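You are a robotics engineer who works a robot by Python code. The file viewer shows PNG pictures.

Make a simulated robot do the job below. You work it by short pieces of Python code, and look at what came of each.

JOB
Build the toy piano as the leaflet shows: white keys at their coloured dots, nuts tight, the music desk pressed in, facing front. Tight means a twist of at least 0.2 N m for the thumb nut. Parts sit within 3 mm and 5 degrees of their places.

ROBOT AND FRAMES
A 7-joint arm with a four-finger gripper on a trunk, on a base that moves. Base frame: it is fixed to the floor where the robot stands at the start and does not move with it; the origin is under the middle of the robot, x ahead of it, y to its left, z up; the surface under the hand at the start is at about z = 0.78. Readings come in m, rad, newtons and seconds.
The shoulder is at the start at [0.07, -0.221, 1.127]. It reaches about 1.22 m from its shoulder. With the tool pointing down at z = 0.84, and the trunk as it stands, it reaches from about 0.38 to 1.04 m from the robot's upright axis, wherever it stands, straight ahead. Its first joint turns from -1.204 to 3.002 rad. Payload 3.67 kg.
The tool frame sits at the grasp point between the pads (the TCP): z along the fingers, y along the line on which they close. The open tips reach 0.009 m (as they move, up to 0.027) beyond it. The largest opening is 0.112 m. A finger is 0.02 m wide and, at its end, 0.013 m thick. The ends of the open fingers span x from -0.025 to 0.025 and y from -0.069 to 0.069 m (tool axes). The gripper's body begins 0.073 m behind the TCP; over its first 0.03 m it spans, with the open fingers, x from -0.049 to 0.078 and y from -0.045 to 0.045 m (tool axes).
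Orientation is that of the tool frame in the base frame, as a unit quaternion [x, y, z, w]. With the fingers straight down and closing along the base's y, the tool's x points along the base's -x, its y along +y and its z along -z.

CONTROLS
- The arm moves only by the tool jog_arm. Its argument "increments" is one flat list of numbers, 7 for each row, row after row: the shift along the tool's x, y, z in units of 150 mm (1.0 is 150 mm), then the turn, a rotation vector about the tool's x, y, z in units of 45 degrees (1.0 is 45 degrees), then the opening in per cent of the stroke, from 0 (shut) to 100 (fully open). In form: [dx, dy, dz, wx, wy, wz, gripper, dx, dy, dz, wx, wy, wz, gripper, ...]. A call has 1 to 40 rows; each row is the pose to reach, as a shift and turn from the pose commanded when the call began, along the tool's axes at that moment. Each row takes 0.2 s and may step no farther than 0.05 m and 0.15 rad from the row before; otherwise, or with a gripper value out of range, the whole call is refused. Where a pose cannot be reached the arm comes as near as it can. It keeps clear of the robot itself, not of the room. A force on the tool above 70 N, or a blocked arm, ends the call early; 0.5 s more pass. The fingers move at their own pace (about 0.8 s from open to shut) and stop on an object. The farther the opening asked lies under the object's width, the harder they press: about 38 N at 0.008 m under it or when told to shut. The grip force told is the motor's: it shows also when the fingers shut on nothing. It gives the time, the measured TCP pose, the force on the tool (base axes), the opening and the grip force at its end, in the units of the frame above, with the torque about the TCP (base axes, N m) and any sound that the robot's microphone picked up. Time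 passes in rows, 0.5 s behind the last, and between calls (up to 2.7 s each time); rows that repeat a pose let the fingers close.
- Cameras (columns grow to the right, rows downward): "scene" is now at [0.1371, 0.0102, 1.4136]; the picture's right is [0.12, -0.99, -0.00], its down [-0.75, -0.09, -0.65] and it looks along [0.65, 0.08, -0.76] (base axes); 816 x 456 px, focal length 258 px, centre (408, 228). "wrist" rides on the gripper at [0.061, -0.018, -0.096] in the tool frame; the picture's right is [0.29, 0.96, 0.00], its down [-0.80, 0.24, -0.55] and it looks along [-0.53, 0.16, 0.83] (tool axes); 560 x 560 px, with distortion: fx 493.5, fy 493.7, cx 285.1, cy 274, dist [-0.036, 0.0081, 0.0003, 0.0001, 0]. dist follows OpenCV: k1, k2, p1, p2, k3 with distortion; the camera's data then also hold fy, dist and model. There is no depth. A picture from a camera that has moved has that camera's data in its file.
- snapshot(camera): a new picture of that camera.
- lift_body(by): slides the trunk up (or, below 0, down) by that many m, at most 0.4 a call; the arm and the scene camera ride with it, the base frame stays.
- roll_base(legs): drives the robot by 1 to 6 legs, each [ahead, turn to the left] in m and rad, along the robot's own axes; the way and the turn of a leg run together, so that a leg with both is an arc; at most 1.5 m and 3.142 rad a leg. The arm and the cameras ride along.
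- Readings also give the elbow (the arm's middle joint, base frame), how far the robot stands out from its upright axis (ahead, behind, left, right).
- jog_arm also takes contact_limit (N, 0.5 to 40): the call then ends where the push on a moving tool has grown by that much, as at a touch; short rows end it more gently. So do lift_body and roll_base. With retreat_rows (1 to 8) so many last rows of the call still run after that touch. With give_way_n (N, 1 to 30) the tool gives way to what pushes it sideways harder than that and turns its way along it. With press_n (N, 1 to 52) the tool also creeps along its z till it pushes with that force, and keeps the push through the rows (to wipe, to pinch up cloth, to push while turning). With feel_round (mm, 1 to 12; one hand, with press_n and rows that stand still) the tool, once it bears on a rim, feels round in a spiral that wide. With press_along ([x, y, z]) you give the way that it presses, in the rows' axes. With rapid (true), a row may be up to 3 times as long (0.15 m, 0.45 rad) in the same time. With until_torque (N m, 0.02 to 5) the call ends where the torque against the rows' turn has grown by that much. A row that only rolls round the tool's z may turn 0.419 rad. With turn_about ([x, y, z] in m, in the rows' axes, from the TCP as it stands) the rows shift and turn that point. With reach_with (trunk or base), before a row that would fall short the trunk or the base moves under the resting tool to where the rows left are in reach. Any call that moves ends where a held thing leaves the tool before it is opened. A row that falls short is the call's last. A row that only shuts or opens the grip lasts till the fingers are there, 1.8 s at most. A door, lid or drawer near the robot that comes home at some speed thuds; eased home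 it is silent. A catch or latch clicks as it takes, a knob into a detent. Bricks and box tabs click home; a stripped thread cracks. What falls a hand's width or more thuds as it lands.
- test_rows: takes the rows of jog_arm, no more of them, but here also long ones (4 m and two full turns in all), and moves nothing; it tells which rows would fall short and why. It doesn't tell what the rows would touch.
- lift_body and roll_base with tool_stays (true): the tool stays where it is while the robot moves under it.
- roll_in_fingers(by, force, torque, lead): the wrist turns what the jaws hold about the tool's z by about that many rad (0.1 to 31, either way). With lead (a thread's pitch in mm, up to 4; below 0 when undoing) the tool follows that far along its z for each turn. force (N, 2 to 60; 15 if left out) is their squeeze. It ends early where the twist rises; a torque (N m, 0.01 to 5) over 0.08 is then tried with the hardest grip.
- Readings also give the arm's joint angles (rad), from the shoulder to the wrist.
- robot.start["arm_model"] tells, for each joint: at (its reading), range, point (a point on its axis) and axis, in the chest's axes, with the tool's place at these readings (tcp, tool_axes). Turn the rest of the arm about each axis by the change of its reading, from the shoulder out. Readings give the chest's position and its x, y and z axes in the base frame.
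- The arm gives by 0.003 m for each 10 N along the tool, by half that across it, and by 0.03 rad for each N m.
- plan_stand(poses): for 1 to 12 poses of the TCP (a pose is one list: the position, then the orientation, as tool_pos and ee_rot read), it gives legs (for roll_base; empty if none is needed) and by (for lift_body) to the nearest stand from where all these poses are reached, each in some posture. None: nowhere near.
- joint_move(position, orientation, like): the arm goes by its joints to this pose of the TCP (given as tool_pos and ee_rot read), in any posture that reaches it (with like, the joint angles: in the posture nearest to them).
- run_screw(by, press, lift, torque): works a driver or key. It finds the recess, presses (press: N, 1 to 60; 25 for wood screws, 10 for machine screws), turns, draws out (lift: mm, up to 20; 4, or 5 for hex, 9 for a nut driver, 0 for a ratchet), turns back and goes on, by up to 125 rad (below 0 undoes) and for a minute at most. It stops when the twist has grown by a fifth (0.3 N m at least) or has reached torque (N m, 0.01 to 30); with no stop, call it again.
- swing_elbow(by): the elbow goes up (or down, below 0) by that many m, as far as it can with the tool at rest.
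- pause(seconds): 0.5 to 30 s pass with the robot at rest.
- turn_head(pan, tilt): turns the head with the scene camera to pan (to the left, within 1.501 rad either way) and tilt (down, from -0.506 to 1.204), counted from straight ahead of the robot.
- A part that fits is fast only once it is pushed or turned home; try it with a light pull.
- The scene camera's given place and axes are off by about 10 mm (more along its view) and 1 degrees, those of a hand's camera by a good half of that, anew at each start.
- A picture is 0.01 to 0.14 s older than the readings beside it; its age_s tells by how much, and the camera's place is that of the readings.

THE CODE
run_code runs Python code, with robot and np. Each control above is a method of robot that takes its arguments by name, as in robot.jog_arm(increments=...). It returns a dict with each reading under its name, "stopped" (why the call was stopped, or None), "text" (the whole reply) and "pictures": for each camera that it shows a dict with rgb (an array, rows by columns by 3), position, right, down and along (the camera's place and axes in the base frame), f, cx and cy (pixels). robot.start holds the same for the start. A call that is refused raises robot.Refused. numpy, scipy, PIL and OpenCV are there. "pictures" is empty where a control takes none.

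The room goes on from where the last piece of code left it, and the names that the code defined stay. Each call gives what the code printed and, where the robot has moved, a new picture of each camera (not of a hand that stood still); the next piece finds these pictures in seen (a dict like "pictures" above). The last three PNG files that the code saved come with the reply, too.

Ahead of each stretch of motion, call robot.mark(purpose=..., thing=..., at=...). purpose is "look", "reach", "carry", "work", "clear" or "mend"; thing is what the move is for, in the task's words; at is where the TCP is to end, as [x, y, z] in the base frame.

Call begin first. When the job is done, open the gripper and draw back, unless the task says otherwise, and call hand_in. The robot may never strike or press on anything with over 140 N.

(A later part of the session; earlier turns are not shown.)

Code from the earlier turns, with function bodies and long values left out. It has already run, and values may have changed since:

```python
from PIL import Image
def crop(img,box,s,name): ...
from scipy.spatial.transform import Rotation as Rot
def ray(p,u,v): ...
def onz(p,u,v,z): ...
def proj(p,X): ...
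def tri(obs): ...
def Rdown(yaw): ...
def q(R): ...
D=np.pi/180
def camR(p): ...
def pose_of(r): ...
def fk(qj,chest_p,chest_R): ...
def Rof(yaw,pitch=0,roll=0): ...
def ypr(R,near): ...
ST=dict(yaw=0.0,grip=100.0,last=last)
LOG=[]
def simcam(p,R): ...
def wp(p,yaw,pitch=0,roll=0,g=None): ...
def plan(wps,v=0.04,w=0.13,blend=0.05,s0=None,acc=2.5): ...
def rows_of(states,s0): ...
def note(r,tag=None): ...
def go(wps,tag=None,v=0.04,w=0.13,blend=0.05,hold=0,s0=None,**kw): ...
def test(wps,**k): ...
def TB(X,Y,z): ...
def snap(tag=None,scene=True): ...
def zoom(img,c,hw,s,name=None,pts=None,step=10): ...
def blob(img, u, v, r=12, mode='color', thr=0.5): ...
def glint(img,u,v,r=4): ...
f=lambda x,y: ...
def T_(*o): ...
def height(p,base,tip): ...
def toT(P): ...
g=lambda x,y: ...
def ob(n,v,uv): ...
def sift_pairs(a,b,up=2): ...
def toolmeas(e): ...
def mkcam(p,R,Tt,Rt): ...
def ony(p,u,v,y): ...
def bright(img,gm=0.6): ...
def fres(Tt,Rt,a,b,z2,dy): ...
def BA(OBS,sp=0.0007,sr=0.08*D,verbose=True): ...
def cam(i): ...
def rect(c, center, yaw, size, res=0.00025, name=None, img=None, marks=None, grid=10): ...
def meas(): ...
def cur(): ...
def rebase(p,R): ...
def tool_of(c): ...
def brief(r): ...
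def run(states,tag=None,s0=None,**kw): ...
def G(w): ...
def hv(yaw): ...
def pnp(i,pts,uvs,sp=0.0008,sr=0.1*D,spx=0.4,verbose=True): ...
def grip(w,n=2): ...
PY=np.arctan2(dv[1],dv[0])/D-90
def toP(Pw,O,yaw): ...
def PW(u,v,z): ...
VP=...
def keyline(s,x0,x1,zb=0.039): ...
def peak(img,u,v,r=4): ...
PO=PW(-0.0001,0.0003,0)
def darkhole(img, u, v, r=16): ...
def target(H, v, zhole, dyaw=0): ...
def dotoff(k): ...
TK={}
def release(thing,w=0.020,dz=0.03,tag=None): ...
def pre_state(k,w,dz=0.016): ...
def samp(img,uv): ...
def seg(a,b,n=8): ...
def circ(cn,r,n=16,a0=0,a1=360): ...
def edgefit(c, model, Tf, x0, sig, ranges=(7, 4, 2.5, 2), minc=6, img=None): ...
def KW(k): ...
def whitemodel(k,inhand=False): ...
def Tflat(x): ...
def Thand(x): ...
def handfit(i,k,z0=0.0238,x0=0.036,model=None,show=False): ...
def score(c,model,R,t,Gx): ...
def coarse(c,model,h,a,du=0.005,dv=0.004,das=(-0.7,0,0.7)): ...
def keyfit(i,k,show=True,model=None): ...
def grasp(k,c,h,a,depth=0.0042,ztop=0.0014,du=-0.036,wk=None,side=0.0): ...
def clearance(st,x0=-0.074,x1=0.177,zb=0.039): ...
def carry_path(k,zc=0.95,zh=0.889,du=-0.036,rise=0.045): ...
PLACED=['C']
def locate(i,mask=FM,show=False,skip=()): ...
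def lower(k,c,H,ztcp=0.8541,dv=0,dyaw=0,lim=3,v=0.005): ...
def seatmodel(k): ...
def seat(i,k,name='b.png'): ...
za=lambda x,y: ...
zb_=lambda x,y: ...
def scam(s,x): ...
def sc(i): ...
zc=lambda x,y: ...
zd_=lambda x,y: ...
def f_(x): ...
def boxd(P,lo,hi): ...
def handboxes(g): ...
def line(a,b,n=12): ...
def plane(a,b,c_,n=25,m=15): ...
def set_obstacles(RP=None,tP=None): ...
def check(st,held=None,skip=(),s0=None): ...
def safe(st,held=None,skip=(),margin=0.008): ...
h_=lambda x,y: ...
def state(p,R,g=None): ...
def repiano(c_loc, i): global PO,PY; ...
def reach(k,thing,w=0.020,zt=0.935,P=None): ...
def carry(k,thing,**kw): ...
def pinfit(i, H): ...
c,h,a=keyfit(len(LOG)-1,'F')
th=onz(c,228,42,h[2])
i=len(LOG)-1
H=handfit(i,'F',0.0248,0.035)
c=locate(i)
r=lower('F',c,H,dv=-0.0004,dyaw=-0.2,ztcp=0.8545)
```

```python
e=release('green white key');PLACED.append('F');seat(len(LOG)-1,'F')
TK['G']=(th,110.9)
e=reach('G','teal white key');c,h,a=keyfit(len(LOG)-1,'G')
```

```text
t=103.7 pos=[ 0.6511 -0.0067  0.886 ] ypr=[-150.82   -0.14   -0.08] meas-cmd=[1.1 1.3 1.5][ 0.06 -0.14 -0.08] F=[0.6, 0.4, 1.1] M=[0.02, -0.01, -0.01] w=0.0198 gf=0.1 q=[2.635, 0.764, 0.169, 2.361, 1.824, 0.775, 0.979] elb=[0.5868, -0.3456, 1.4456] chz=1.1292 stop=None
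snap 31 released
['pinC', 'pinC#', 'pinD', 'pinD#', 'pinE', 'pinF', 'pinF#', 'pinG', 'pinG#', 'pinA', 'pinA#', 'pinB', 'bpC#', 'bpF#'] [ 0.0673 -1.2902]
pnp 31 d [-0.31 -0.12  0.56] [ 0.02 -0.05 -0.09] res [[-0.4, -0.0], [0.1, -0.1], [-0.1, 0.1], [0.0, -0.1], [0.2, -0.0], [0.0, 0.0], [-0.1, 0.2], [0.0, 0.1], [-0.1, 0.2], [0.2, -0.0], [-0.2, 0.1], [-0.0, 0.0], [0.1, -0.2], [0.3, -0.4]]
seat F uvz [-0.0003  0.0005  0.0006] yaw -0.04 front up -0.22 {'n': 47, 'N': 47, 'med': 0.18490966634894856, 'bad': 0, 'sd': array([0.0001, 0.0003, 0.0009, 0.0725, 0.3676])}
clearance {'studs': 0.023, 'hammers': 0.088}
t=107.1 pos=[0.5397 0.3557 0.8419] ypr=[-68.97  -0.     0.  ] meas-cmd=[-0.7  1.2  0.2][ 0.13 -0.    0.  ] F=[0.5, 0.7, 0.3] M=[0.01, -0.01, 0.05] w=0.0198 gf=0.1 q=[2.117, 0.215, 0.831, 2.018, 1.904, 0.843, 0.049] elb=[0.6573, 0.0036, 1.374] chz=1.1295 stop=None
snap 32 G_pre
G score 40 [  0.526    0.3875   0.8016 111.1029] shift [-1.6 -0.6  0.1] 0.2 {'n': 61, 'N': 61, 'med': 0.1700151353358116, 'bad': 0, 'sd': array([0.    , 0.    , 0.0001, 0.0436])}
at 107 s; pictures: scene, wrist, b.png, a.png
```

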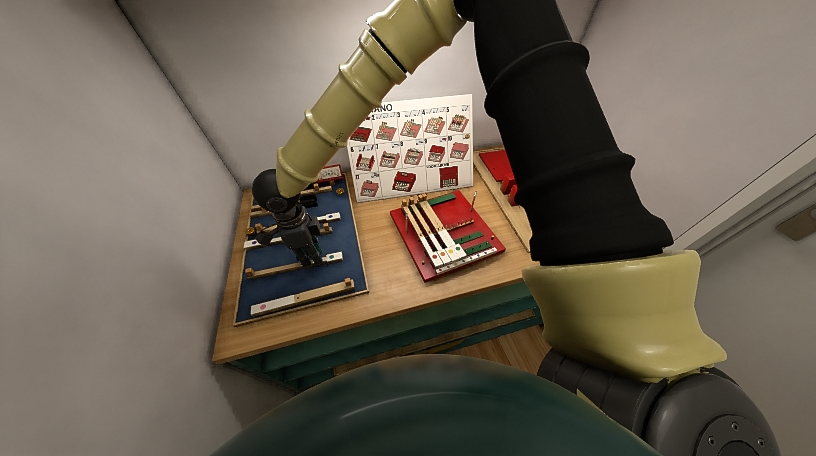

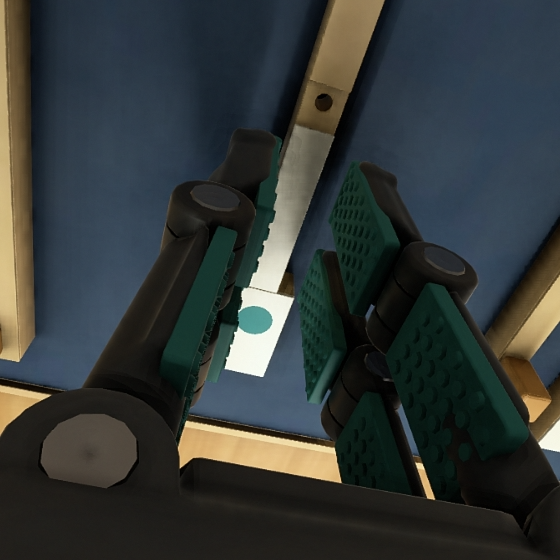

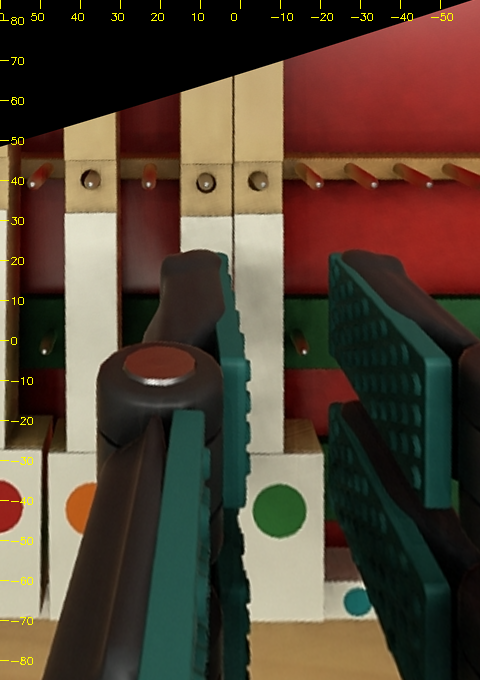

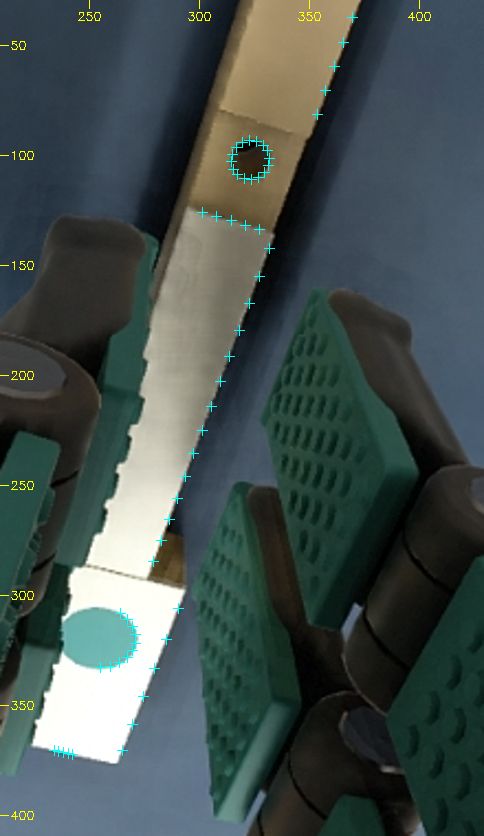

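```python
def place_white(k,thing,c,h,a,dv=0,dyaw=0,ztcp=0.8541):
    r=grasp(k,c,h,a);assert abs(r['gripper_width']-KW(k))<0.0015
    e=carry(k,thing);i=len(LOG)-1
    H=handfit(i,k,0.0248,0.036);c=locate(i)
    assert abs(H[0]-0.036)<0.003 and abs(H[1])<0.0007 and abs(H[2]-0.0248)<0.0012 and abs(H[4])<0.5
    assert np.linalg.norm(c['position']-cam(i)['position'])<0.004
    r=lower(k,c,H,dv=dv,dyaw=dyaw,ztcp=ztcp)
    Image.fromarray(pinfit(len(LOG)-1,H)).save('a.png');return H
H=place_white('G','teal white key',c,h,a)
```

```text
t=108.8 pos=[0.5398 0.3552 0.826 ] ypr=[-68.97  -0.09  -0.06] meas-cmd=[0.8 1.3 0.4][-0.07 -0.09 -0.06] F=[-0.2, -0.3, 0.4] M=[-0.03, 0.0, -0.02] w=0.0122 gf=29.4 q=[2.1, 0.206, 0.815, 2.018, 1.878, 0.822, 0.065] elb=[0.6618, 0.0134, 1.3671] chz=1.1295 stop=None
   > mean force: [0.09, 0.09, 0.22]
clearance {'studs': 0.019, 'leaflet': 0.082, 'wallL': 0.067}
t=112.6 pos=[ 0.6623 -0.0342  0.89  ] ypr=[-150.82    0.09    0.33] meas-cmd=[ 1.8 -2.   1. ][-0.02  0.09  0.33] F=[0.5, 0.6, -0.6] M=[-0.03, 0.01, -0.01] w=0.0122 gf=22.7 q=[2.686, 0.857, 0.138, 2.354, 1.799, 0.859, 0.929] elb=[0.5767, -0.3917, 1.4236] chz=1.1295 stop=None
snap 33 G_hov
in hand G [ 0.0366 -0.0002  0.0247 -0.0939  0.0872] {'n': 55, 'N': 55, 'med': 0.2018378541235032, 'bad': 0, 'sd': array([0.0001, 0.0001, 0.0004, 0.0693, 0.1463])}
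['pinD', 'pinD#', 'pinE', 'pinF', 'pinF#', 'pinA', 'pinA#', 'pinB', 'pinC2', 'bpC#', 'bpD#'] [-1.2311 -3.6802]
pnp 33 d [-0.36 -0.92  1.07] [ 0.   -0.01 -0.03] res [[-0.1, 0.2], [-0.1, 0.0], [0.1, 0.0], [0.0, -0.1], [0.0, -0.1], [0.3, -0.1], [-0.1, 0.2], [-0.2, 0.2], [0.1, -0.0], [-0.1, -0.0], [0.2, -0.1]]
corr mm [ -0.5   1.  -36.9] [ 0.05 -0.05 -0.37]
t=114.9 pos=[ 0.6604 -0.0319  0.8547] ypr=[-150.71   -0.      0.  ] meas-cmd=[0.3 0.8 0.6][ 0.04 -0.    0.  ] F=[-0.7, -0.5, 1.0] M=[-0.02, 0.01, 0.03] w=0.0122 gf=23.1 q=[2.602, 0.848, 0.136, 2.351, 1.719, 0.794, 0.984] elb=[0.5957, -0.375, 1.4086] chz=1.1295 stop=None
snap 34 G_down
at 115 s; pictures: scene, wrist, a.png
```

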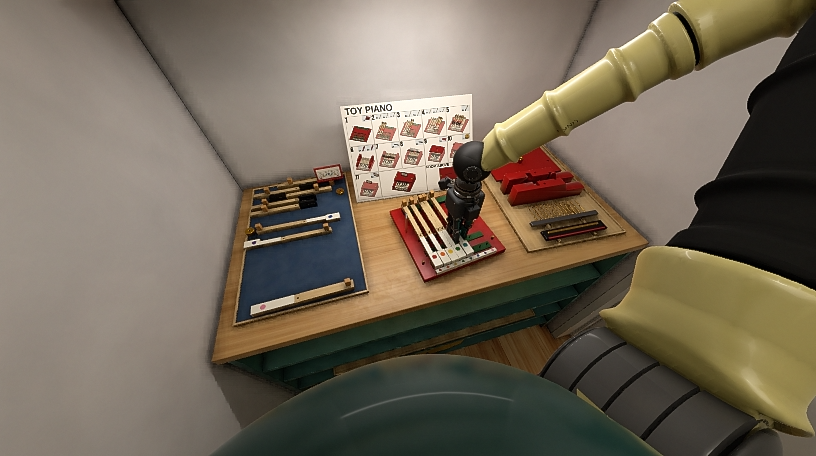

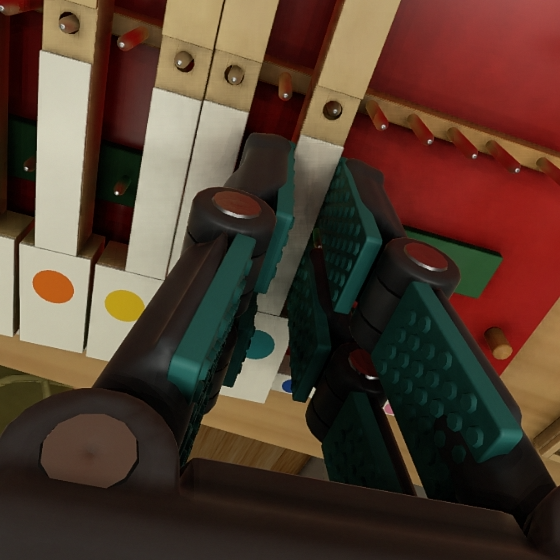

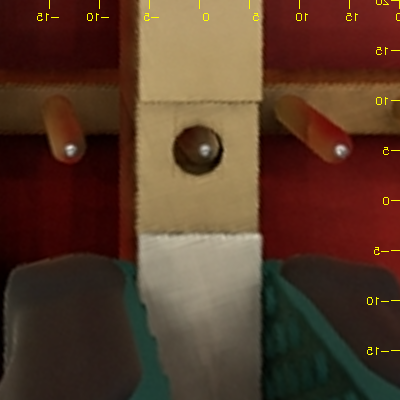

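```python
e=release('teal white key');PLACED.append('G');seat(len(LOG)-1,'G')
TK['A']=(TK['A'][0],111.8)
e=reach('A','blue white key');c,h,a=keyfit(len(LOG)-1,'A')
```

```text
t=116.7 pos=[ 0.6603 -0.0311  0.8847] ypr=[-150.71   -0.14   -0.08] meas-cmd=[0.2 1.6 0.6][ 0.04 -0.14 -0.08] F=[0.7, 0.1, 0.8] M=[0.03, 0.01, -0.01] w=0.0199 gf=0.1 q=[2.67, 0.855, 0.14, 2.356, 1.787, 0.84, 0.939] elb=[0.5782, -0.3868, 1.4183] chz=1.1279 stop=None
snap 35 released
['pinD', 'pinD#', 'pinE', 'pinF', 'pinF#', 'pinG', 'pinG#', 'pinA', 'pinA#', 'pinB', 'pinC2', 'bpC#', 'bpD#', 'bpG#'] [-1.7167 -1.9059]
pnp 35 d [-0.06 -0.72  0.37] [ 0.03 -0.07 -0.17] res [[-0.4, 0.1], [-0.1, -0.1], [0.0, -0.0], [0.2, -0.1], [0.0, 0.0], [0.2, 0.1], [-0.1, 0.3], [0.0, 0.1], [0.0, 0.2], [0.1, 0.0], [-0.2, 0.1], [0.0, -0.0], [0.1, -0.4], [0.2, -0.4]]
seat G uvz [-0.0007  0.      0.0001] yaw -0.47 front up -0.06 {'n': 45, 'N': 45, 'med': 0.17720255111176816, 'bad': 0, 'sd': array([0.0001, 0.0003, 0.0011, 0.0888, 0.4284])}
clearance {'studs': 0.013, 'hammers': 0.06}
t=120.6 pos=[0.6926 0.4037 0.842 ] ypr=[-68.24  -0.16   0.03] meas-cmd=[1.9 0.4 0.3][-0.04 -0.16  0.03] F=[0.8, -0.4, 0.1] M=[0.0, 0.02, -0.01] w=0.0199 gf=0.1 q=[1.997, 0.269, 0.857, 1.674, 1.993, 0.984, -0.304] elb=[0.6894, -0.0076, 1.3174] chz=1.1274 stop=None
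snap 36 A_pre
A score 40 [  0.6759   0.4379   0.801  111.578 ] shift [-1.4  1.2 -1. ] -0.22 {'n': 61, 'N': 61, 'med': 0.20588295112630597, 'bad': 0, 'sd': array([0.    , 0.    , 0.0001, 0.041 ])}
at 121 s; pictures: scene, wrist, b.png, a.png
```

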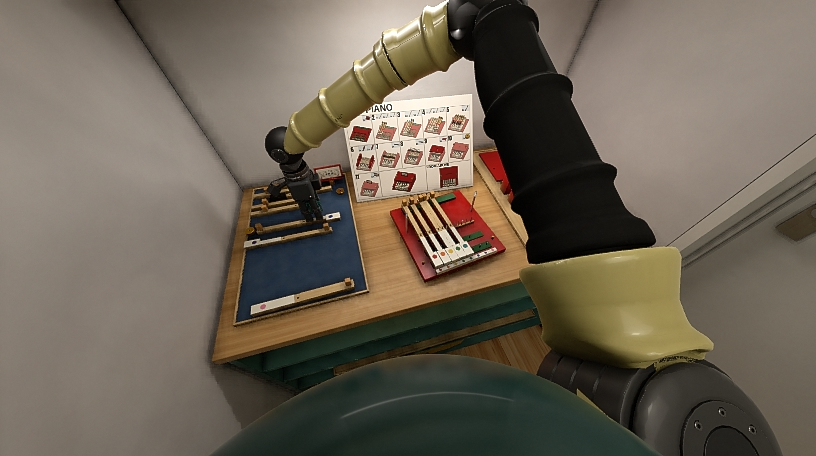

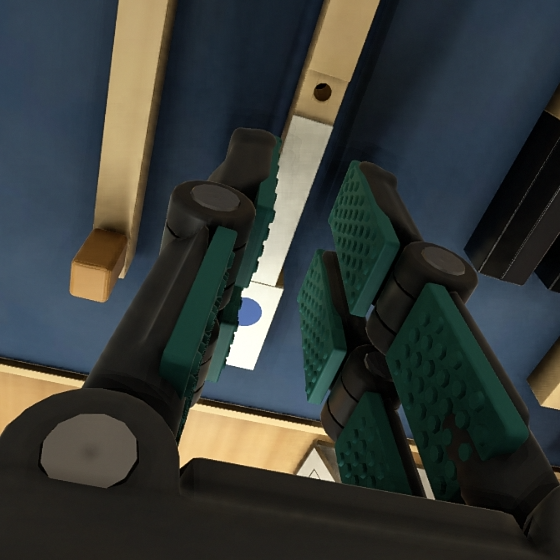

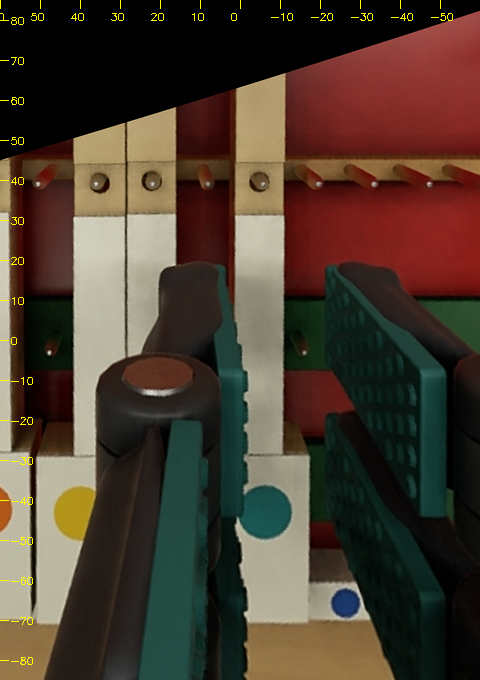

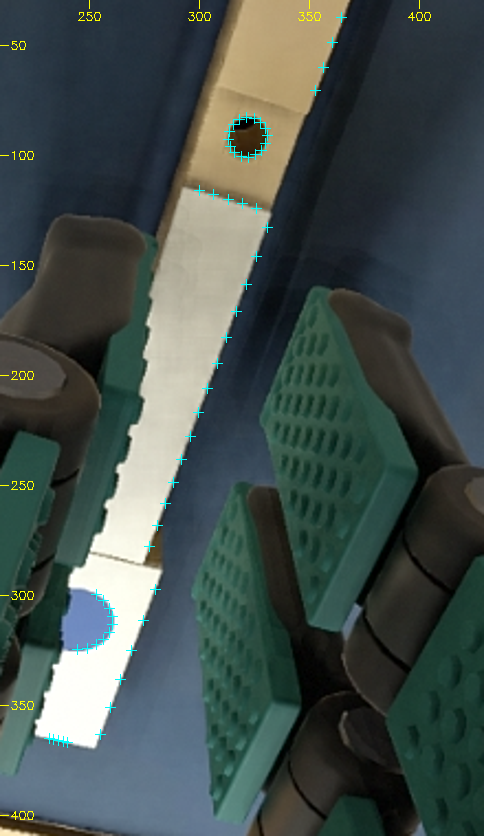

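```python
H=place_white('A','blue white key',c,h,a)
```

```text
t=122.3 pos=[0.6913 0.4058 0.8262] ypr=[-68.65  -0.06   0.09] meas-cmd=[2.2 1.4 1.2][-0.23 -0.06  0.09] F=[0.2, -0.1, 1.0] M=[-0.02, 0.02, -0.01] w=0.0124 gf=29.3 q=[1.977, 0.26, 0.848, 1.674, 1.977, 0.965, -0.286] elb=[0.6896, 0.0015, 1.3073] chz=1.1274 stop=None
   > mean force: [0.22, -0.2, 0.11]
clearance {'studs': 0.019, 'leaflet': 0.072, 'wallL': 0.077}
t=126.3 pos=[ 0.6717 -0.0554  0.8889] ypr=[-150.82   -0.      0.  ] meas-cmd=[-1.9  0.3 -0.1][-0.02 -0.    0.  ] F=[0.8, -0.3, -0.3] M=[-0.01, -0.01, 0.0] w=0.0124 gf=23.3 q=[2.724, 0.949, 0.112, 2.344, 1.768, 0.927, 0.885] elb=[0.5699, -0.4311, 1.3932] chz=1.128 stop=None
snap 37 A_hov
in hand A [ 0.0357 -0.0001  0.0248 -0.1978  0.3337] {'n': 55, 'N': 55, 'med': 0.15700146232946022, 'bad': 7, 'sd': array([0.0001, 0.0001, 0.0005, 0.0767, 0.2153])}
['pinF', 'pinF#', 'pinG', 'pinG#', 'pinB', 'pinC2', 'bpD#', 'bpF#'] [ 0.019  -1.5211]
pnp 37 d [-0.3  -0.23  0.76] [ 0.02 -0.05 -0.07] res [[-0.1, 0.1], [-0.0, 0.0], [0.0, 0.1], [0.0, 0.3], [-0.1, 0.2], [0.2, -0.1], [-0.2, -0.3], [0.3, -0.4]]
corr mm [  3.6  -0.1 -35.2] [ 0.07  0.06 -0.03]
t=128.4 pos=[ 0.6771 -0.0545  0.8689] ypr=[-150.57   -0.11    0.03] meas-cmd=[ 3.2  1.2 14.8][ 0.13 -0.11  0.03] F=[0.1, -0.3, -0.3] M=[-0.02, 0.01, -0.01] w=0.0124 gf=23.2 q=[2.672, 0.953, 0.12, 2.33, 1.731, 0.904, 0.899] elb=[0.5812, -0.4261, 1.3815] chz=1.1282 stop=stopped in row 8: the force on the tool changed by as much as was asked; the commanded pose now lies on the row's line, as far along as the tool got
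   > stopped in row 8: the force on the tool changed by as much as was asked; the commanded pose now lies on the row's line, as far along as the tool got
snap 38 A_down
at 128 s; pictures: scene, wrist, a.png
```

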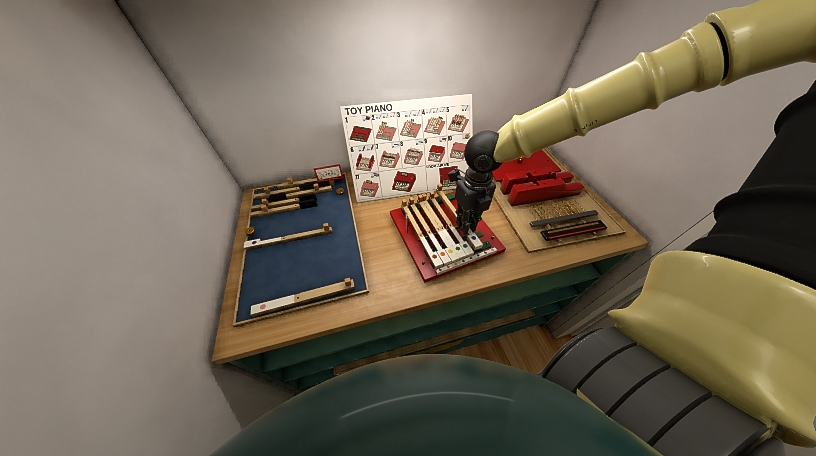

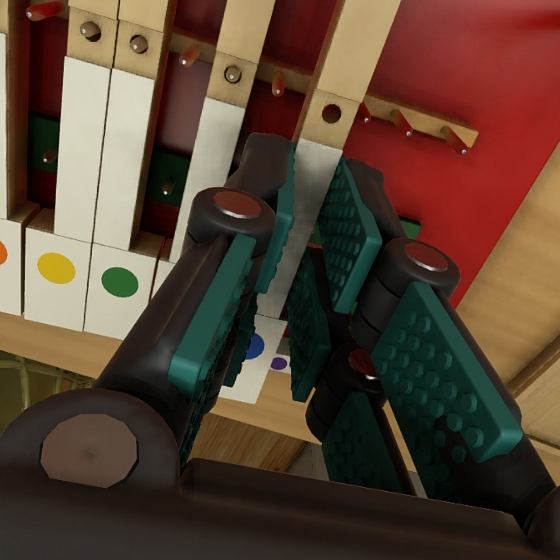

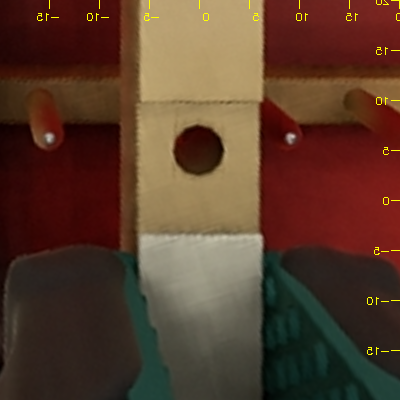

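```python
i=38;H=handfit(i,'A',0.0248,0.036);c=locate(i)
def holeerr(k,c,H,zb=0.014):
    p,R=tool_of(c);q_=toP(p+R@(H[:3]+[0,0,zb]),PO,PY)-[0,VP[k],0]
    print('hole (underside) minus pin, mm:',np.round(q_[:2]*1000,2),'z',round(q_[2],4),'ypr',np.round(ypr(R,ST['yaw'])/D-[PY-180,0,0],2));return q_
holeerr('A',c,H)
# history: true pose (by sight) minus command
for j in(9,10,14,15,16,25,26,27,29,30,31,33,34,35,37): 
    import io,contextlib
    with contextlib.redirect_stdout(io.StringIO()):
        try: cc=locate(j) if j>20 else None
        except Exception as ex: cc=None
    if cc is not None: p,R=tool_of(cc);print(j,LOG[j]['tag'],np.round(Rot.from_euler('z',-PY*D).apply(p-LOG[j]['cmd'][:3])*1000,1),np.round((ypr(R,-2.6)-LOG[j]['cmd'][3:6])/D,2))
```

```text
in hand A [ 0.0358 -0.0001  0.0247 -0.1723  0.2597] {'n': 55, 'N': 55, 'med': 0.1794760986035986, 'bad': 8, 'sd': array([0.0001, 0.0001, 0.0005, 0.0796, 0.2179])}
['pinD#', 'pinE', 'pinF', 'pinF#', 'pinG', 'pinG#', 'pinA#', 'pinB', 'pinC2', 'bpD#', 'bpF#'] [-1.9309 -1.9603]
pnp 38 d [-0.   -0.65  1.09] [ 0.01 -0.04 -0.19] res [[-0.2, 0.2], [-0.2, -0.3], [-0.0, 0.0], [0.2, -0.2], [0.2, -0.1], [0.1, 0.1], [-0.0, 0.1], [-0.1, 0.2], [-0.1, 0.2], [0.1, 0.0], [0.1, -0.3]]
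hole (underside) minus pin, mm: [ 2.09 -0.57] z 0.8319 ypr [ 0.09 -0.19  0.04]
25 E_hov [-2.3 -0.5 -0.7] [-0.09 -0.26 -0.11]
26 E_down [-0.5  0.5  0.6] [-0.19 -0.24 -0.07]
27 released [-0.3  2.2 -0.1] [-0.19 -0.08  0.35]
29 F_hov [-2.7  1.5 -1.1] [-0.51  0.29 -0.17]
30 F_down [-0.2  0.7  1.5] [ 0.05 -0.15 -0.07]
31 released [0.5 1.8 2.3] [ 0.08 -0.18 -0.08]
33 G_hov [-0.7 -1.3  2. ] [-0.01  0.05  0.37]
34 G_down [-0.2  0.7  1.3] [-0.03 -0.12 -0.08]
35 released [0.2 1.8 0.8] [-0.05 -0.21 -0.13]
37 A_hov [-2.8  1.7  0.3] [ 0.03 -0.06  0.03]
at 128 s; pictures: none, as the robot has not moved
```

```python
def lower2(k,c,H,ztcp=0.8541,dv=0,dyaw=0,lim=3,lift=0.0,v=0.005):
    p,R=tool_of(c);rebase(p,R)
    Tg=target(H[:3],VP[k]+dv,0.83,-H[3]*0.5+dyaw);Tg[2]=ztcp;Tg[4:6]=cur()[4:6]*0.5
    print('corr mm',np.round((Tg[:3]-cur()[:3])*1000,1),np.round((Tg[3:6]-cur()[3:6])/D,2))
    up=Tg.copy();up[2]=cur()[2]+lift;up[6]=ST['grip']
    st=np.vstack([[up],plan([Tg],v=v,s0=up,acc=1)])
    r=run(st,contact_limit=lim);snap(k+'_down');return r
r=lower2('A',c,H,lift=0.001)
i=len(LOG)-1;c=locate(i);holeerr('A',c,H);Image.fromarray(pinfit(i,H)).save('a.png')
```

```text
corr mm [ -2.   -0.5 -16.3] [-0.    0.09 -0.02]
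t=129.9 pos=[ 0.6757 -0.0554  0.8521] ypr=[-150.57   -0.03   -0.11] meas-cmd=[ 1.8  0.3 -2. ][ 0.14  0.06 -0.13] F=[0.6, -0.2, -0.7] M=[-0.03, 0.01, -0.01] w=0.0124 gf=23.1 q=[2.634, 0.949, 0.119, 2.33, 1.691, 0.876, 0.925] elb=[0.5869, -0.417, 1.377] chz=1.1282 stop=None
snap 39 A_down
['pinE', 'pinF', 'pinF#', 'pinG', 'pinG#', 'pinA#', 'pinB', 'pinC2', 'bpD#', 'bpF#'] [-0.3509 -6.0509]
pnp 39 d [-0.9  -0.97  0.78] [ 0.02 -0.07 -0.16] res [[-0.4, 0.3], [0.1, -0.2], [0.2, -0.2], [0.2, -0.1], [-0.0, 0.1], [-0.1, 0.6], [-0.0, 0.3], [0.0, -0.2], [-0.1, -0.2], [0.3, -0.4]]
hole (underside) minus pin, mm: [-0.57 -0.19] z 0.8141 ypr [ 0.06 -0.13 -0.08]
at 130 s; pictures: scene, wrist, a.png
```

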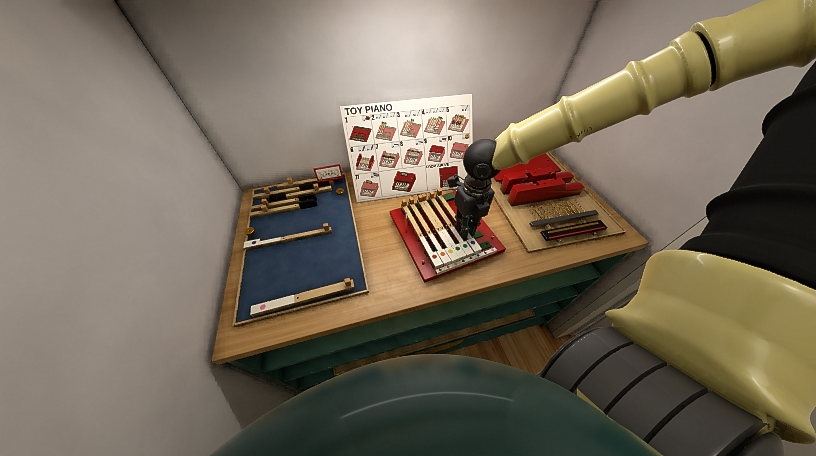

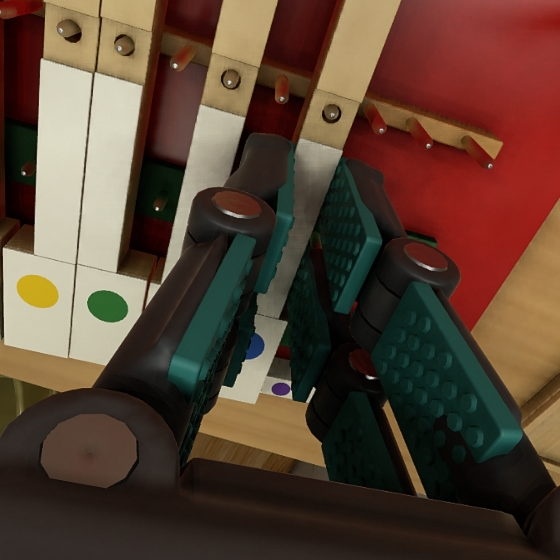

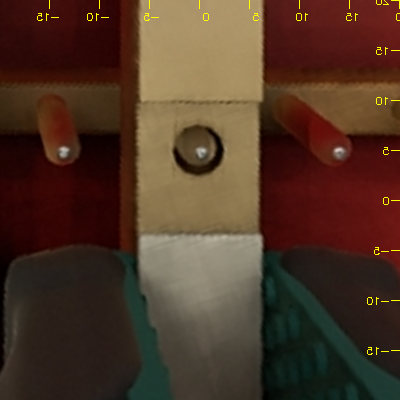

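```python
def release(thing,w=0.020,dz=0.03,tag=None,rise=0.0):
    s=cur();s[6]=G(w);s[2]+=rise;up=s.copy();up[2]+=dz
    robot.mark(purpose="clear",thing=thing,at=list(up[:3]))
    r=run(np.vstack([[s],[s],plan([up],v=0.025,s0=s)]));return snap(tag or 'released')
def reach_path(P,zt=0.945,mid=-160):
    s=cur();P=P.copy();P[3]+=2*np.pi*round((mid*D-P[3])/(2*np.pi))
    A=s.copy();A[2]=max(zt,s[2]+0.01);A[:2]+=(P[:2]-s[:2])*0.04;A[3]+=(P[3]-s[3])*0.04;A[6]=P[6]
    B=P.copy();B[2]=max(zt-0.01,P[2]+0.02)
    return [A,B,P]
def reach(k,thing,w=0.020,zt=0.945,P=None,mid=-160,margin=0.012):
    P=pre_state(k,w) if P is None else P
    robot.mark(purpose="reach",thing=thing,at=list(P[:3]-[0,0,0.016]))
    st=plan(reach_path(P,zt,mid),w=0.14,blend=[0.03,0.06]);safe(st,margin=margin)
    r=run(np.vstack([st,st[-1:]]));return snap(k+'_pre')
e=release('blue white key',rise=0.001);PLACED.append('A');seat(len(LOG)-1,'A')
TK['B']=(TK['B'][0],-68.4)
W=reach_path(pre_state('B',0.02));print(W[-1][3]/D);t=test(W,w=0.14);print(check(plan(W,w=0.14)))
for mid in(-160,100,-60):
    P=pre_state('C2',0.03)
    if mid==-60: P[3]+=np.pi
    W=reach_path(P,mid=mid);print(W[-1][3]/D);t=test(W,w=0.14)
```

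```text
t=132.6 pos=[ 0.6746 -0.0562  0.8845] ypr=[-150.57   -0.03   -0.11] meas-cmd=[ 0.7 -0.5 -0.6][ 0.14  0.06 -0.13] F=[0.6, 0.1, 0.0] M=[-0.01, 0.02, -0.02] w=0.02 gf=0.1 q=[2.712, 0.955, 0.115, 2.339, 1.759, 0.923, 0.885] elb=[0.57, -0.4296, 1.3892] chz=1.1282 stop=None
snap 40 released
['pinE', 'pinF', 'pinF#', 'pinG', 'pinG#', 'pinA', 'pinA#', 'pinB', 'pinC2', 'bpD#', 'bpF#', 'bpA#'] [ 0.4985 -3.3191]
pnp 40 d [-0.8  -0.47  0.82] [ 0.02 -0.06 -0.14] res [[-0.2, 0.1], [0.1, 0.1], [0.1, -0.2], [0.1, 0.0], [-0.2, -0.0], [-0.3, 0.5], [0.3, 0.0], [0.1, 0.3], [0.0, 0.0], [-0.2, -0.3], [0.0, -0.3], [0.1, -0.2]]
seat A uvz [-0.0007 -0.0006 -0.0001] yaw -0.06 front up 0.01 {'n': 45, 'N': 45, 'med': 0.20671918937477346, 'bad': 0, 'sd': array([0.0001, 0.0003, 0.0011, 0.0924, 0.4217])}
-248.4
20 every row is in reach
{'studs': 0.024, 'hammers': 0.08, 'leaflet': 0.168, 'wallL': 0.063, 'wallB': 0.242, 'wallR': 9.0, 'desk': 0.199}
-247.1022178402469
18 every row is in reach
112.89778215975309
37 would fall short: row 24, 25, 26, 27, 28, 29, 30 (row 24: joint 5, 7 at its end (1 is at the shoulder); short by 0.004 m and 0.785 rad; another posture of the arm reaches the last pose; with reach_with the robot looks for a place from which the rows are in reach)
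-67.10221784024691
18 every row is in reach
at 133 s; pictures: scene, wrist, b.png
```

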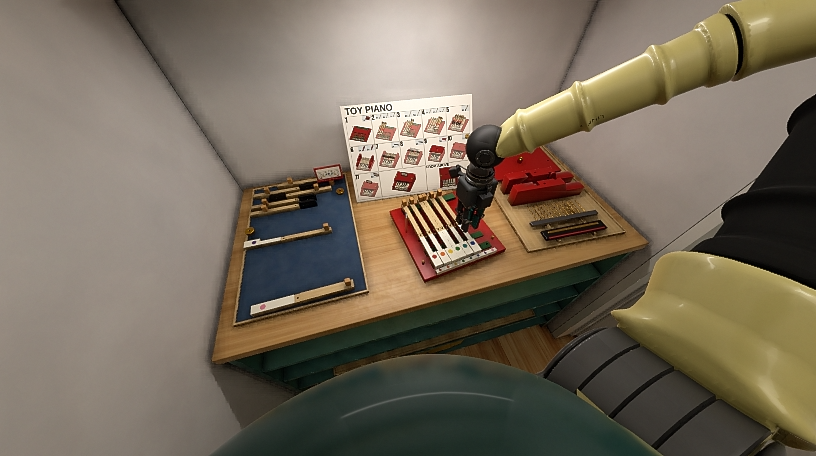

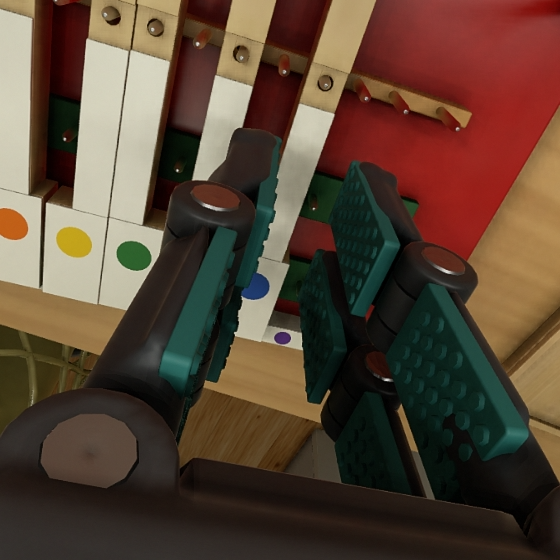

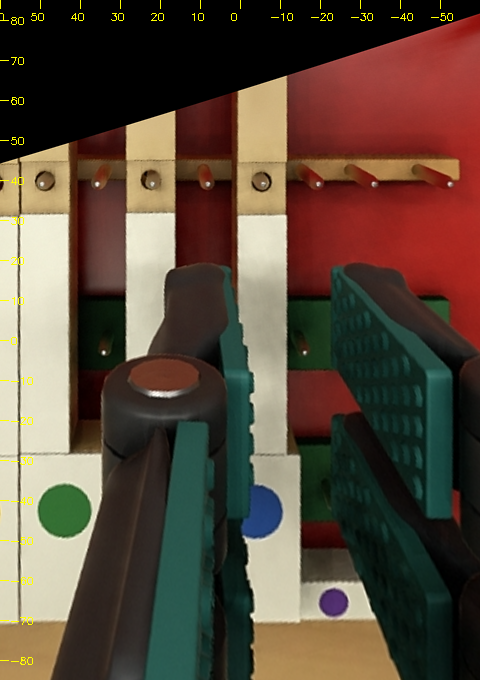

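```python
e=reach('B','purple white key');c,h,a=keyfit(len(LOG)-1,'B')
```

```text
clearance {'studs': 0.024, 'hammers': 0.08, 'wallL': 0.063}
t=137.7 pos=[0.5952 0.5073 0.8421] ypr=[-248.14    0.03    0.16] meas-cmd=[2.5 0.4 0.4][0.26 0.03 0.16] F=[0.3, -0.2, -0.3] M=[0.02, -0.01, 0.0] w=0.02 gf=0.0 q=[2.185, -0.166, 0.604, 1.59, 2.536, 0.742, 2.677] elb=[0.5477, 0.1641, 1.3956] chz=1.1283 stop=None
snap 41 B_pre
B score 40 [  0.6066   0.4749   0.8018 -68.244 ] shift [ 0.7  1.5 -0.2] 0.16 {'n': 61, 'N': 61, 'med': 0.16237332204619676, 'bad': 0, 'sd': array([0.    , 0.    , 0.0001, 0.0397])}
at 138 s; pictures: scene, wrist, a.png
```

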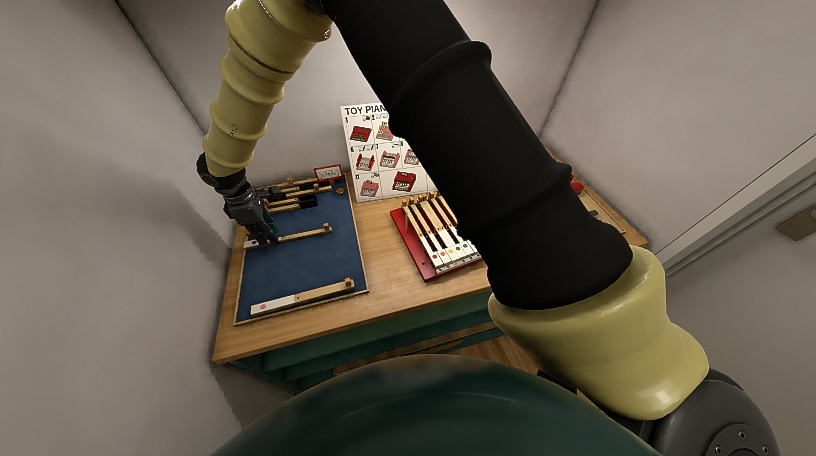

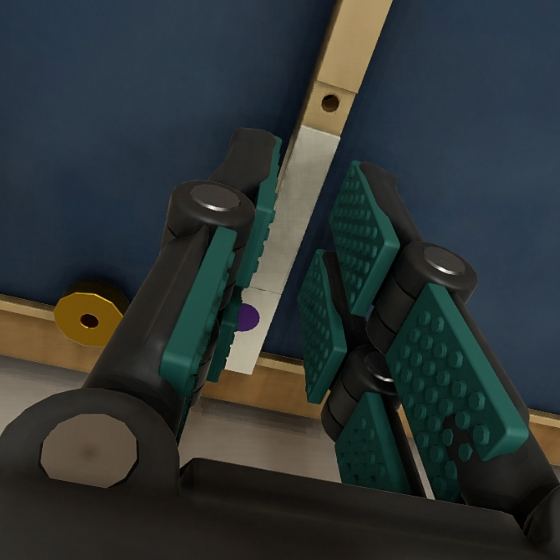

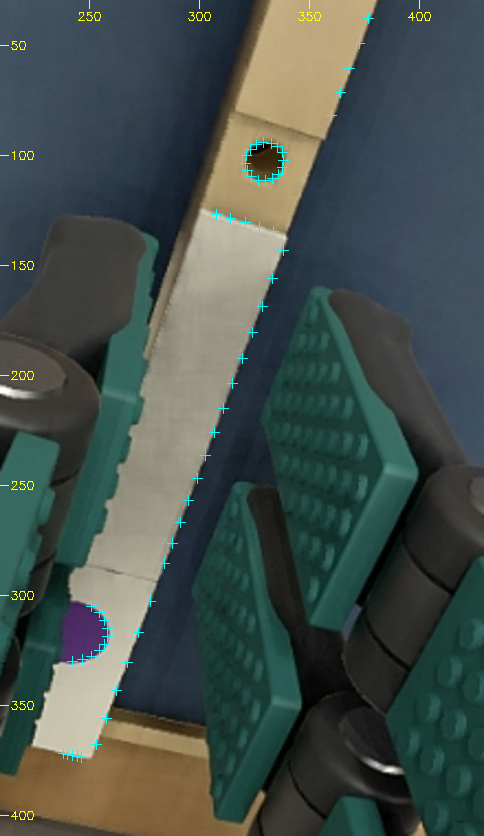

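```python
def place_white(k,thing,c,h,a,dv=0,dyaw=0,ztcp=0.8541,zh=0.876):
    r=grasp(k,c,h,a);assert abs(r['gripper_width']-KW(k))<0.0015
    e=carry(k,thing,zh=zh);i=len(LOG)-1
    H=handfit(i,k,0.0248,0.036);c=locate(i);holeerr(k,c,H)
    assert abs(H[0]-0.036)<0.003 and abs(H[1])<0.0007 and abs(H[2]-0.0248)<0.0012 and abs(H[4])<0.6
    assert np.linalg.norm(c['position']-cam(i)['position'])<0.004
    r=lower2(k,c,H,dv=dv,dyaw=dyaw,ztcp=ztcp,lift=-0.001)
    i=len(LOG)-1;c=locate(i);holeerr(k,c,H)
    Image.fromarray(pinfit(i,H)).save('a.png');return H,c
H,c=place_white('B','purple white key',c,h,a)
```

```text
t=140.0 pos=[0.5935 0.5073 0.8249] ypr=[-248.72    0.12    0.22] meas-cmd=[ 0.2 -1.1 -0.9][-0.47  0.12  0.22] F=[0.4, -0.7, -1.7] M=[0.0, 0.02, 0.01] w=0.0123 gf=23.2 q=[2.164, -0.176, 0.593, 1.587, 2.532, 0.723, 2.69] elb=[0.546, 0.1686, 1.3878] chz=1.1289 stop=None
   > mean force: [-0.04, -0.22, -0.02]
clearance {'studs': 0.019, 'leaflet': 0.067, 'wallL': 0.047}
t=144.8 pos=[ 0.683  -0.0817  0.8741] ypr=[-151.29    0.22   -0.06] meas-cmd=[-3.7 -2.6 -1.9][-0.5   0.22 -0.06] F=[-0.7, 0.4, -1.1] M=[-0.03, -0.02, -0.01] w=0.0123 gf=23.6 q=[2.742, 1.075, 0.093, 2.323, 1.7, 1.016, 0.859] elb=[0.5629, -0.4739, 1.347] chz=1.1286 stop=None
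snap 42 B_hov
in hand B [ 0.0358 -0.      0.0234 -0.228   0.1781] {'n': 53, 'N': 55, 'med': 0.15453577684294842, 'bad': 8, 'sd': array([0.0001, 0.0001, 0.0005, 0.0746, 0.2153])}
['pinG', 'pinG#', 'pinA', 'pinA#', 'pinC2', 'bpF#', 'bpG#'] [-1.8154 -2.2528]
pnp 42 d [-0.13 -0.72 -0.06] [-0.01 -0.06 -0.06] res [[-0.2, -0.2], [-0.1, 0.1], [-0.0, 0.1], [-0.0, 0.2], [0.1, 0.2], [0.1, -0.1], [0.2, -0.3]]
hole (underside) minus pin, mm: [-5.73 -0.33] z 0.8366 ypr [-0.52  0.15  0.01]
Traceback (most recent call last):
  File "code63", line 11, in <module>
    H,c=place_white('B','purple white key',c,h,a)
        ~~~~~~~~~~~^^^^^^^^^^^^^^^^^^^^^^^^^^^^^^
  File "code63", line 6, in place_white
    assert abs(H[0]-0.036)<0.003 and abs(H[1])<0.0007 and abs(H[2]-0.0248)<0.0012 and abs(H[4])<0.6
           ^^^^^^^^^^^^^^^^^^^^^^^^^^^^^^^^^^^^^^^^^^^^^^^^^^^^^^^^^^^^^^^^^^^^^^^^^^^^^^^^^^^^^^^^
AssertionError
at 145 s; pictures: scene, wrist
```

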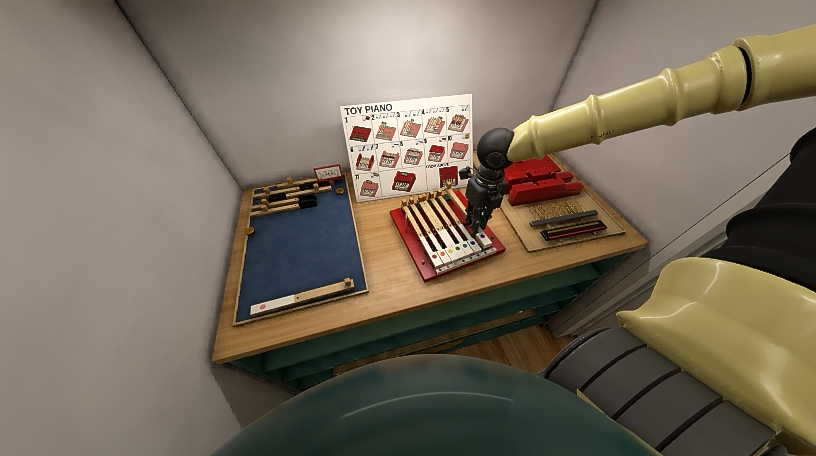

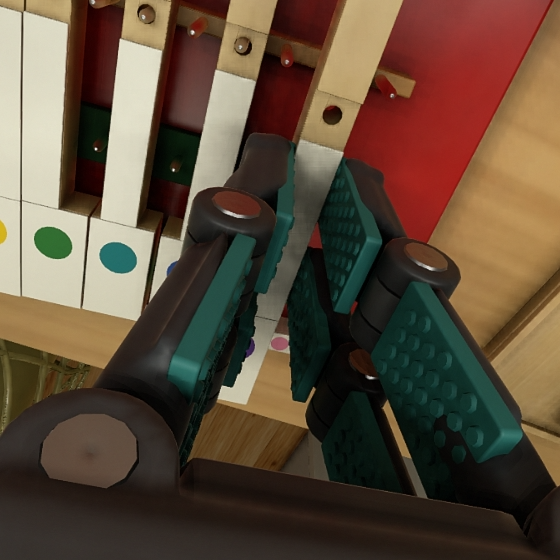

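```python
ST['bias']=np.zeros(6)
def rebase(p,R):
    n=np.r_[p,ypr(R,ST['yaw']),ST['grip']];ST['bias']=ST['bias']+(n-ST['cmd'])[:6];ST['cmd']=n
def unbase(k=0.7):
    s=cur();s[:6]-=k*ST['bias'];ST['cmd']=s;ST['bias']=np.zeros(6)
def align(k,c,H,z,dv=0,dyaw=0):
    p,R=tool_of(c);rebase(p,R);Tg=target(H[:3],VP[k]+dv,0.83,-H[3]*0.5+dyaw);Tg[2]=z
    r=go([Tg],v=0.008);snap(k+'_al');c=locate(len(LOG)-1);return c,holeerr(k,c,H)
i=42;H=handfit(i,'B',0.0238,0.036);c=locate(i)
c,err=align('B',c,H,0.8715)
r=lower2('B',c,H,ztcp=0.8538,lift=-0.001)
i=len(LOG)-1;c=locate(i);holeerr('B',c,H);Image.fromarray(pinfit(i,H)).save('a.png')
```

```text
in hand B [ 0.0358 -0.      0.0233 -0.2207  0.1526] {'n': 53, 'N': 55, 'med': 0.15368703362485142, 'bad': 7, 'sd': array([0.0001, 0.0001, 0.0004, 0.0725, 0.1857])}
['pinG', 'pinG#', 'pinA', 'pinA#', 'pinC2', 'bpF#', 'bpG#'] [-1.8154 -2.2528]
pnp 42 d [-0.13 -0.72 -0.06] [-0.01 -0.06 -0.06] res [[-0.2, -0.2], [-0.1, 0.1], [-0.0, 0.1], [-0.0, 0.2], [0.1, 0.2], [0.1, -0.1], [0.2, -0.3]]
t=145.6 pos=[ 0.6869 -0.0797  0.872 ] ypr=[-150.82    0.3    -0.2 ] meas-cmd=[-0.  -0.6  0.5][-0.13  0.3  -0.2 ] F=[-0.5, 0.4, -0.2] M=[0.02, 0.0, -0.04] w=0.0123 gf=22.4 q=[2.723, 1.068, 0.106, 2.313, 1.705, 1.011, 0.846] elb=[0.5663, -0.4714, 1.3469] chz=1.1284 stop=None
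snap 43 B_al
['pinF#', 'pinG', 'pinG#', 'pinA', 'pinA#', 'pinC2', 'bpF#', 'bpG#'] [-0.1859  2.42  ]
pnp 43 d [0.66 0.43 0.76] [ 0.01 -0.07 -0.06] res [[-0.3, 0.2], [-0.1, -0.2], [0.1, -0.1], [-0.0, -0.0], [0.0, 0.1], [0.1, 0.4], [0.0, -0.1], [0.2, -0.3]]
hole (underside) minus pin, mm: [-0.61  0.26] z 0.8347 ypr [ 0.    0.22 -0.15]
corr mm [  0.5   0.  -18.4] [ 0.11 -0.11  0.08]
t=147.2 pos=[ 0.6873 -0.0787  0.8533] ypr=[-150.34   -0.22    0.06] meas-cmd=[ 0.4  0.4 -0.5][ 0.34 -0.33  0.13] F=[0.3, 0.8, 0.5] M=[0.0, 0.02, 0.03] w=0.0123 gf=23.2 q=[2.679, 1.066, 0.108, 2.313, 1.66, 0.979, 0.864] elb=[0.5736, -0.4668, 1.3396] chz=1.1284 stop=None
snap 44 B_down
['pinF#', 'pinG', 'pinG#', 'pinA', 'pinA#', 'pinC2', 'bpF#', 'bpG#'] [-0.9487 -1.7638]
pnp 44 d [ 0.11 -0.43  1.28] [ 0.03 -0.05 -0.07] res [[-0.6, 0.3], [0.1, -0.1], [0.3, -0.2], [0.1, -0.3], [0.0, 0.5], [-0.1, 0.2], [-0.1, -0.2], [0.2, -0.2]]
hole (underside) minus pin, mm: [-0.23  0.46] z 0.817 ypr [ 0.51 -0.29  0.08]
at 147 s; pictures: scene, wrist, a.png
```

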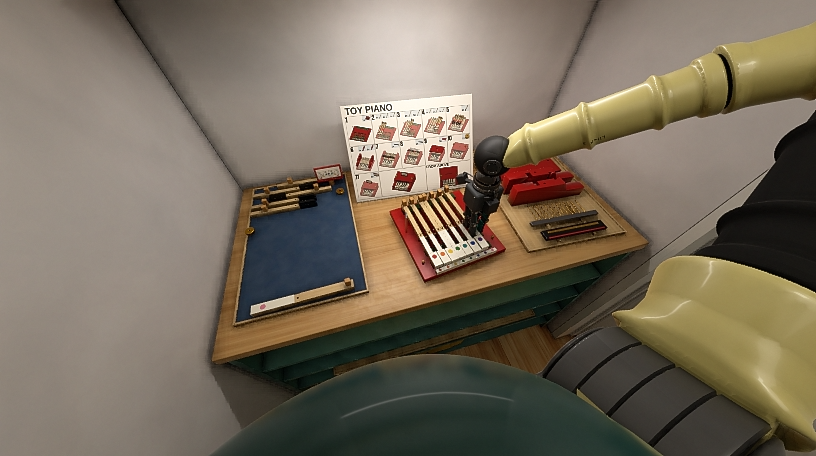

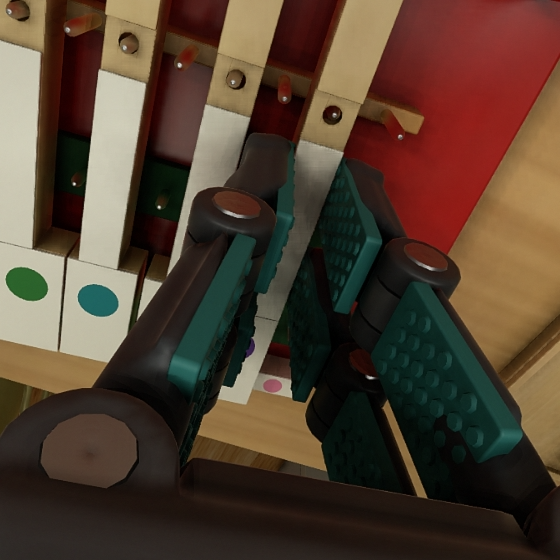

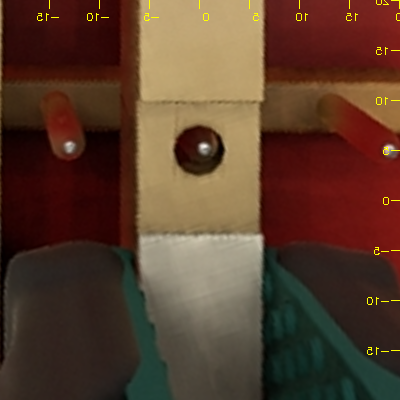

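```python
e=release('purple white key');PLACED.append('B');seat(len(LOG)-1,'B')
unbase(0.3)
TK['C2']=(TK['C2'][0],-67.3)
t=test(reach_path(pre_state('C2',0.03)),w=0.14);assert 'every row' in t['text']
e=reach('C2','pink white key',w=0.030);c,h,a=keyfit(len(LOG)-1,'C2')
```

```text
t=149.1 pos=[ 0.6887 -0.0783  0.8836] ypr=[-150.34   -0.22    0.06] meas-cmd=[ 1.8  0.8 -0.2][ 0.34 -0.33  0.13] F=[-0.2, 0.1, 0.2] M=[0.01, -0.01, -0.02] w=0.0201 gf=0.0 q=[2.756, 1.066, 0.099, 2.318, 1.719, 1.023, 0.831] elb=[0.5605, -0.4737, 1.354] chz=1.1284 stop=None
snap 45 released
['pinF#', 'pinG', 'pinG#', 'pinA', 'pinA#', 'pinB', 'pinC2', 'fp7', 'bpF#', 'bpG#'] [-0.0895 -3.52  ]
pnp 45 d [-0.72 -0.68  0.47] [ 0.   -0.05 -0.05] res [[-0.1, -0.3], [-0.1, 0.1], [0.0, 0.2], [0.0, -0.3], [-0.2, 0.1], [0.0, 0.4], [0.1, 0.2], [0.2, -0.1], [0.0, 0.0], [0.1, -0.3]]
seat B uvz [-0.0002 -0.0002 -0.0004] yaw -0.05 front up 0.12 {'n': 45, 'N': 45, 'med': 0.22389644437039113, 'bad': 0, 'sd': array([0.0001, 0.0002, 0.0009, 0.0873, 0.3547])}
19 every row is in reach
clearance {'studs': 0.048, 'hammers': 0.095}
t=153.5 pos=[0.4145 0.3934 0.8418] ypr=[-247.25   -0.     -0.41] meas-cmd=[-2.4  0.3  0.1][ 0.05 -0.   -0.41] F=[0.4, 0.3, -1.1] M=[-0.03, 0.01, -0.02] w=0.0299 gf=0.0 q=[2.417, -0.25, 0.688, 2.072, 2.435, 0.449, 3.025] elb=[0.4536, 0.16, 1.4845] chz=1.1288 stop=None
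snap 46 C2_pre
C2 score 40 [  0.431    0.3605   0.802  -66.5138] shift [ 0.2  0.6 -0. ] 0.79 {'n': 61, 'N': 61, 'med': 0.14308206746020036, 'bad': 0, 'sd': array([0.    , 0.    , 0.0001, 0.0412])}
at 153 s; pictures: scene, wrist, b.png, a.png
```

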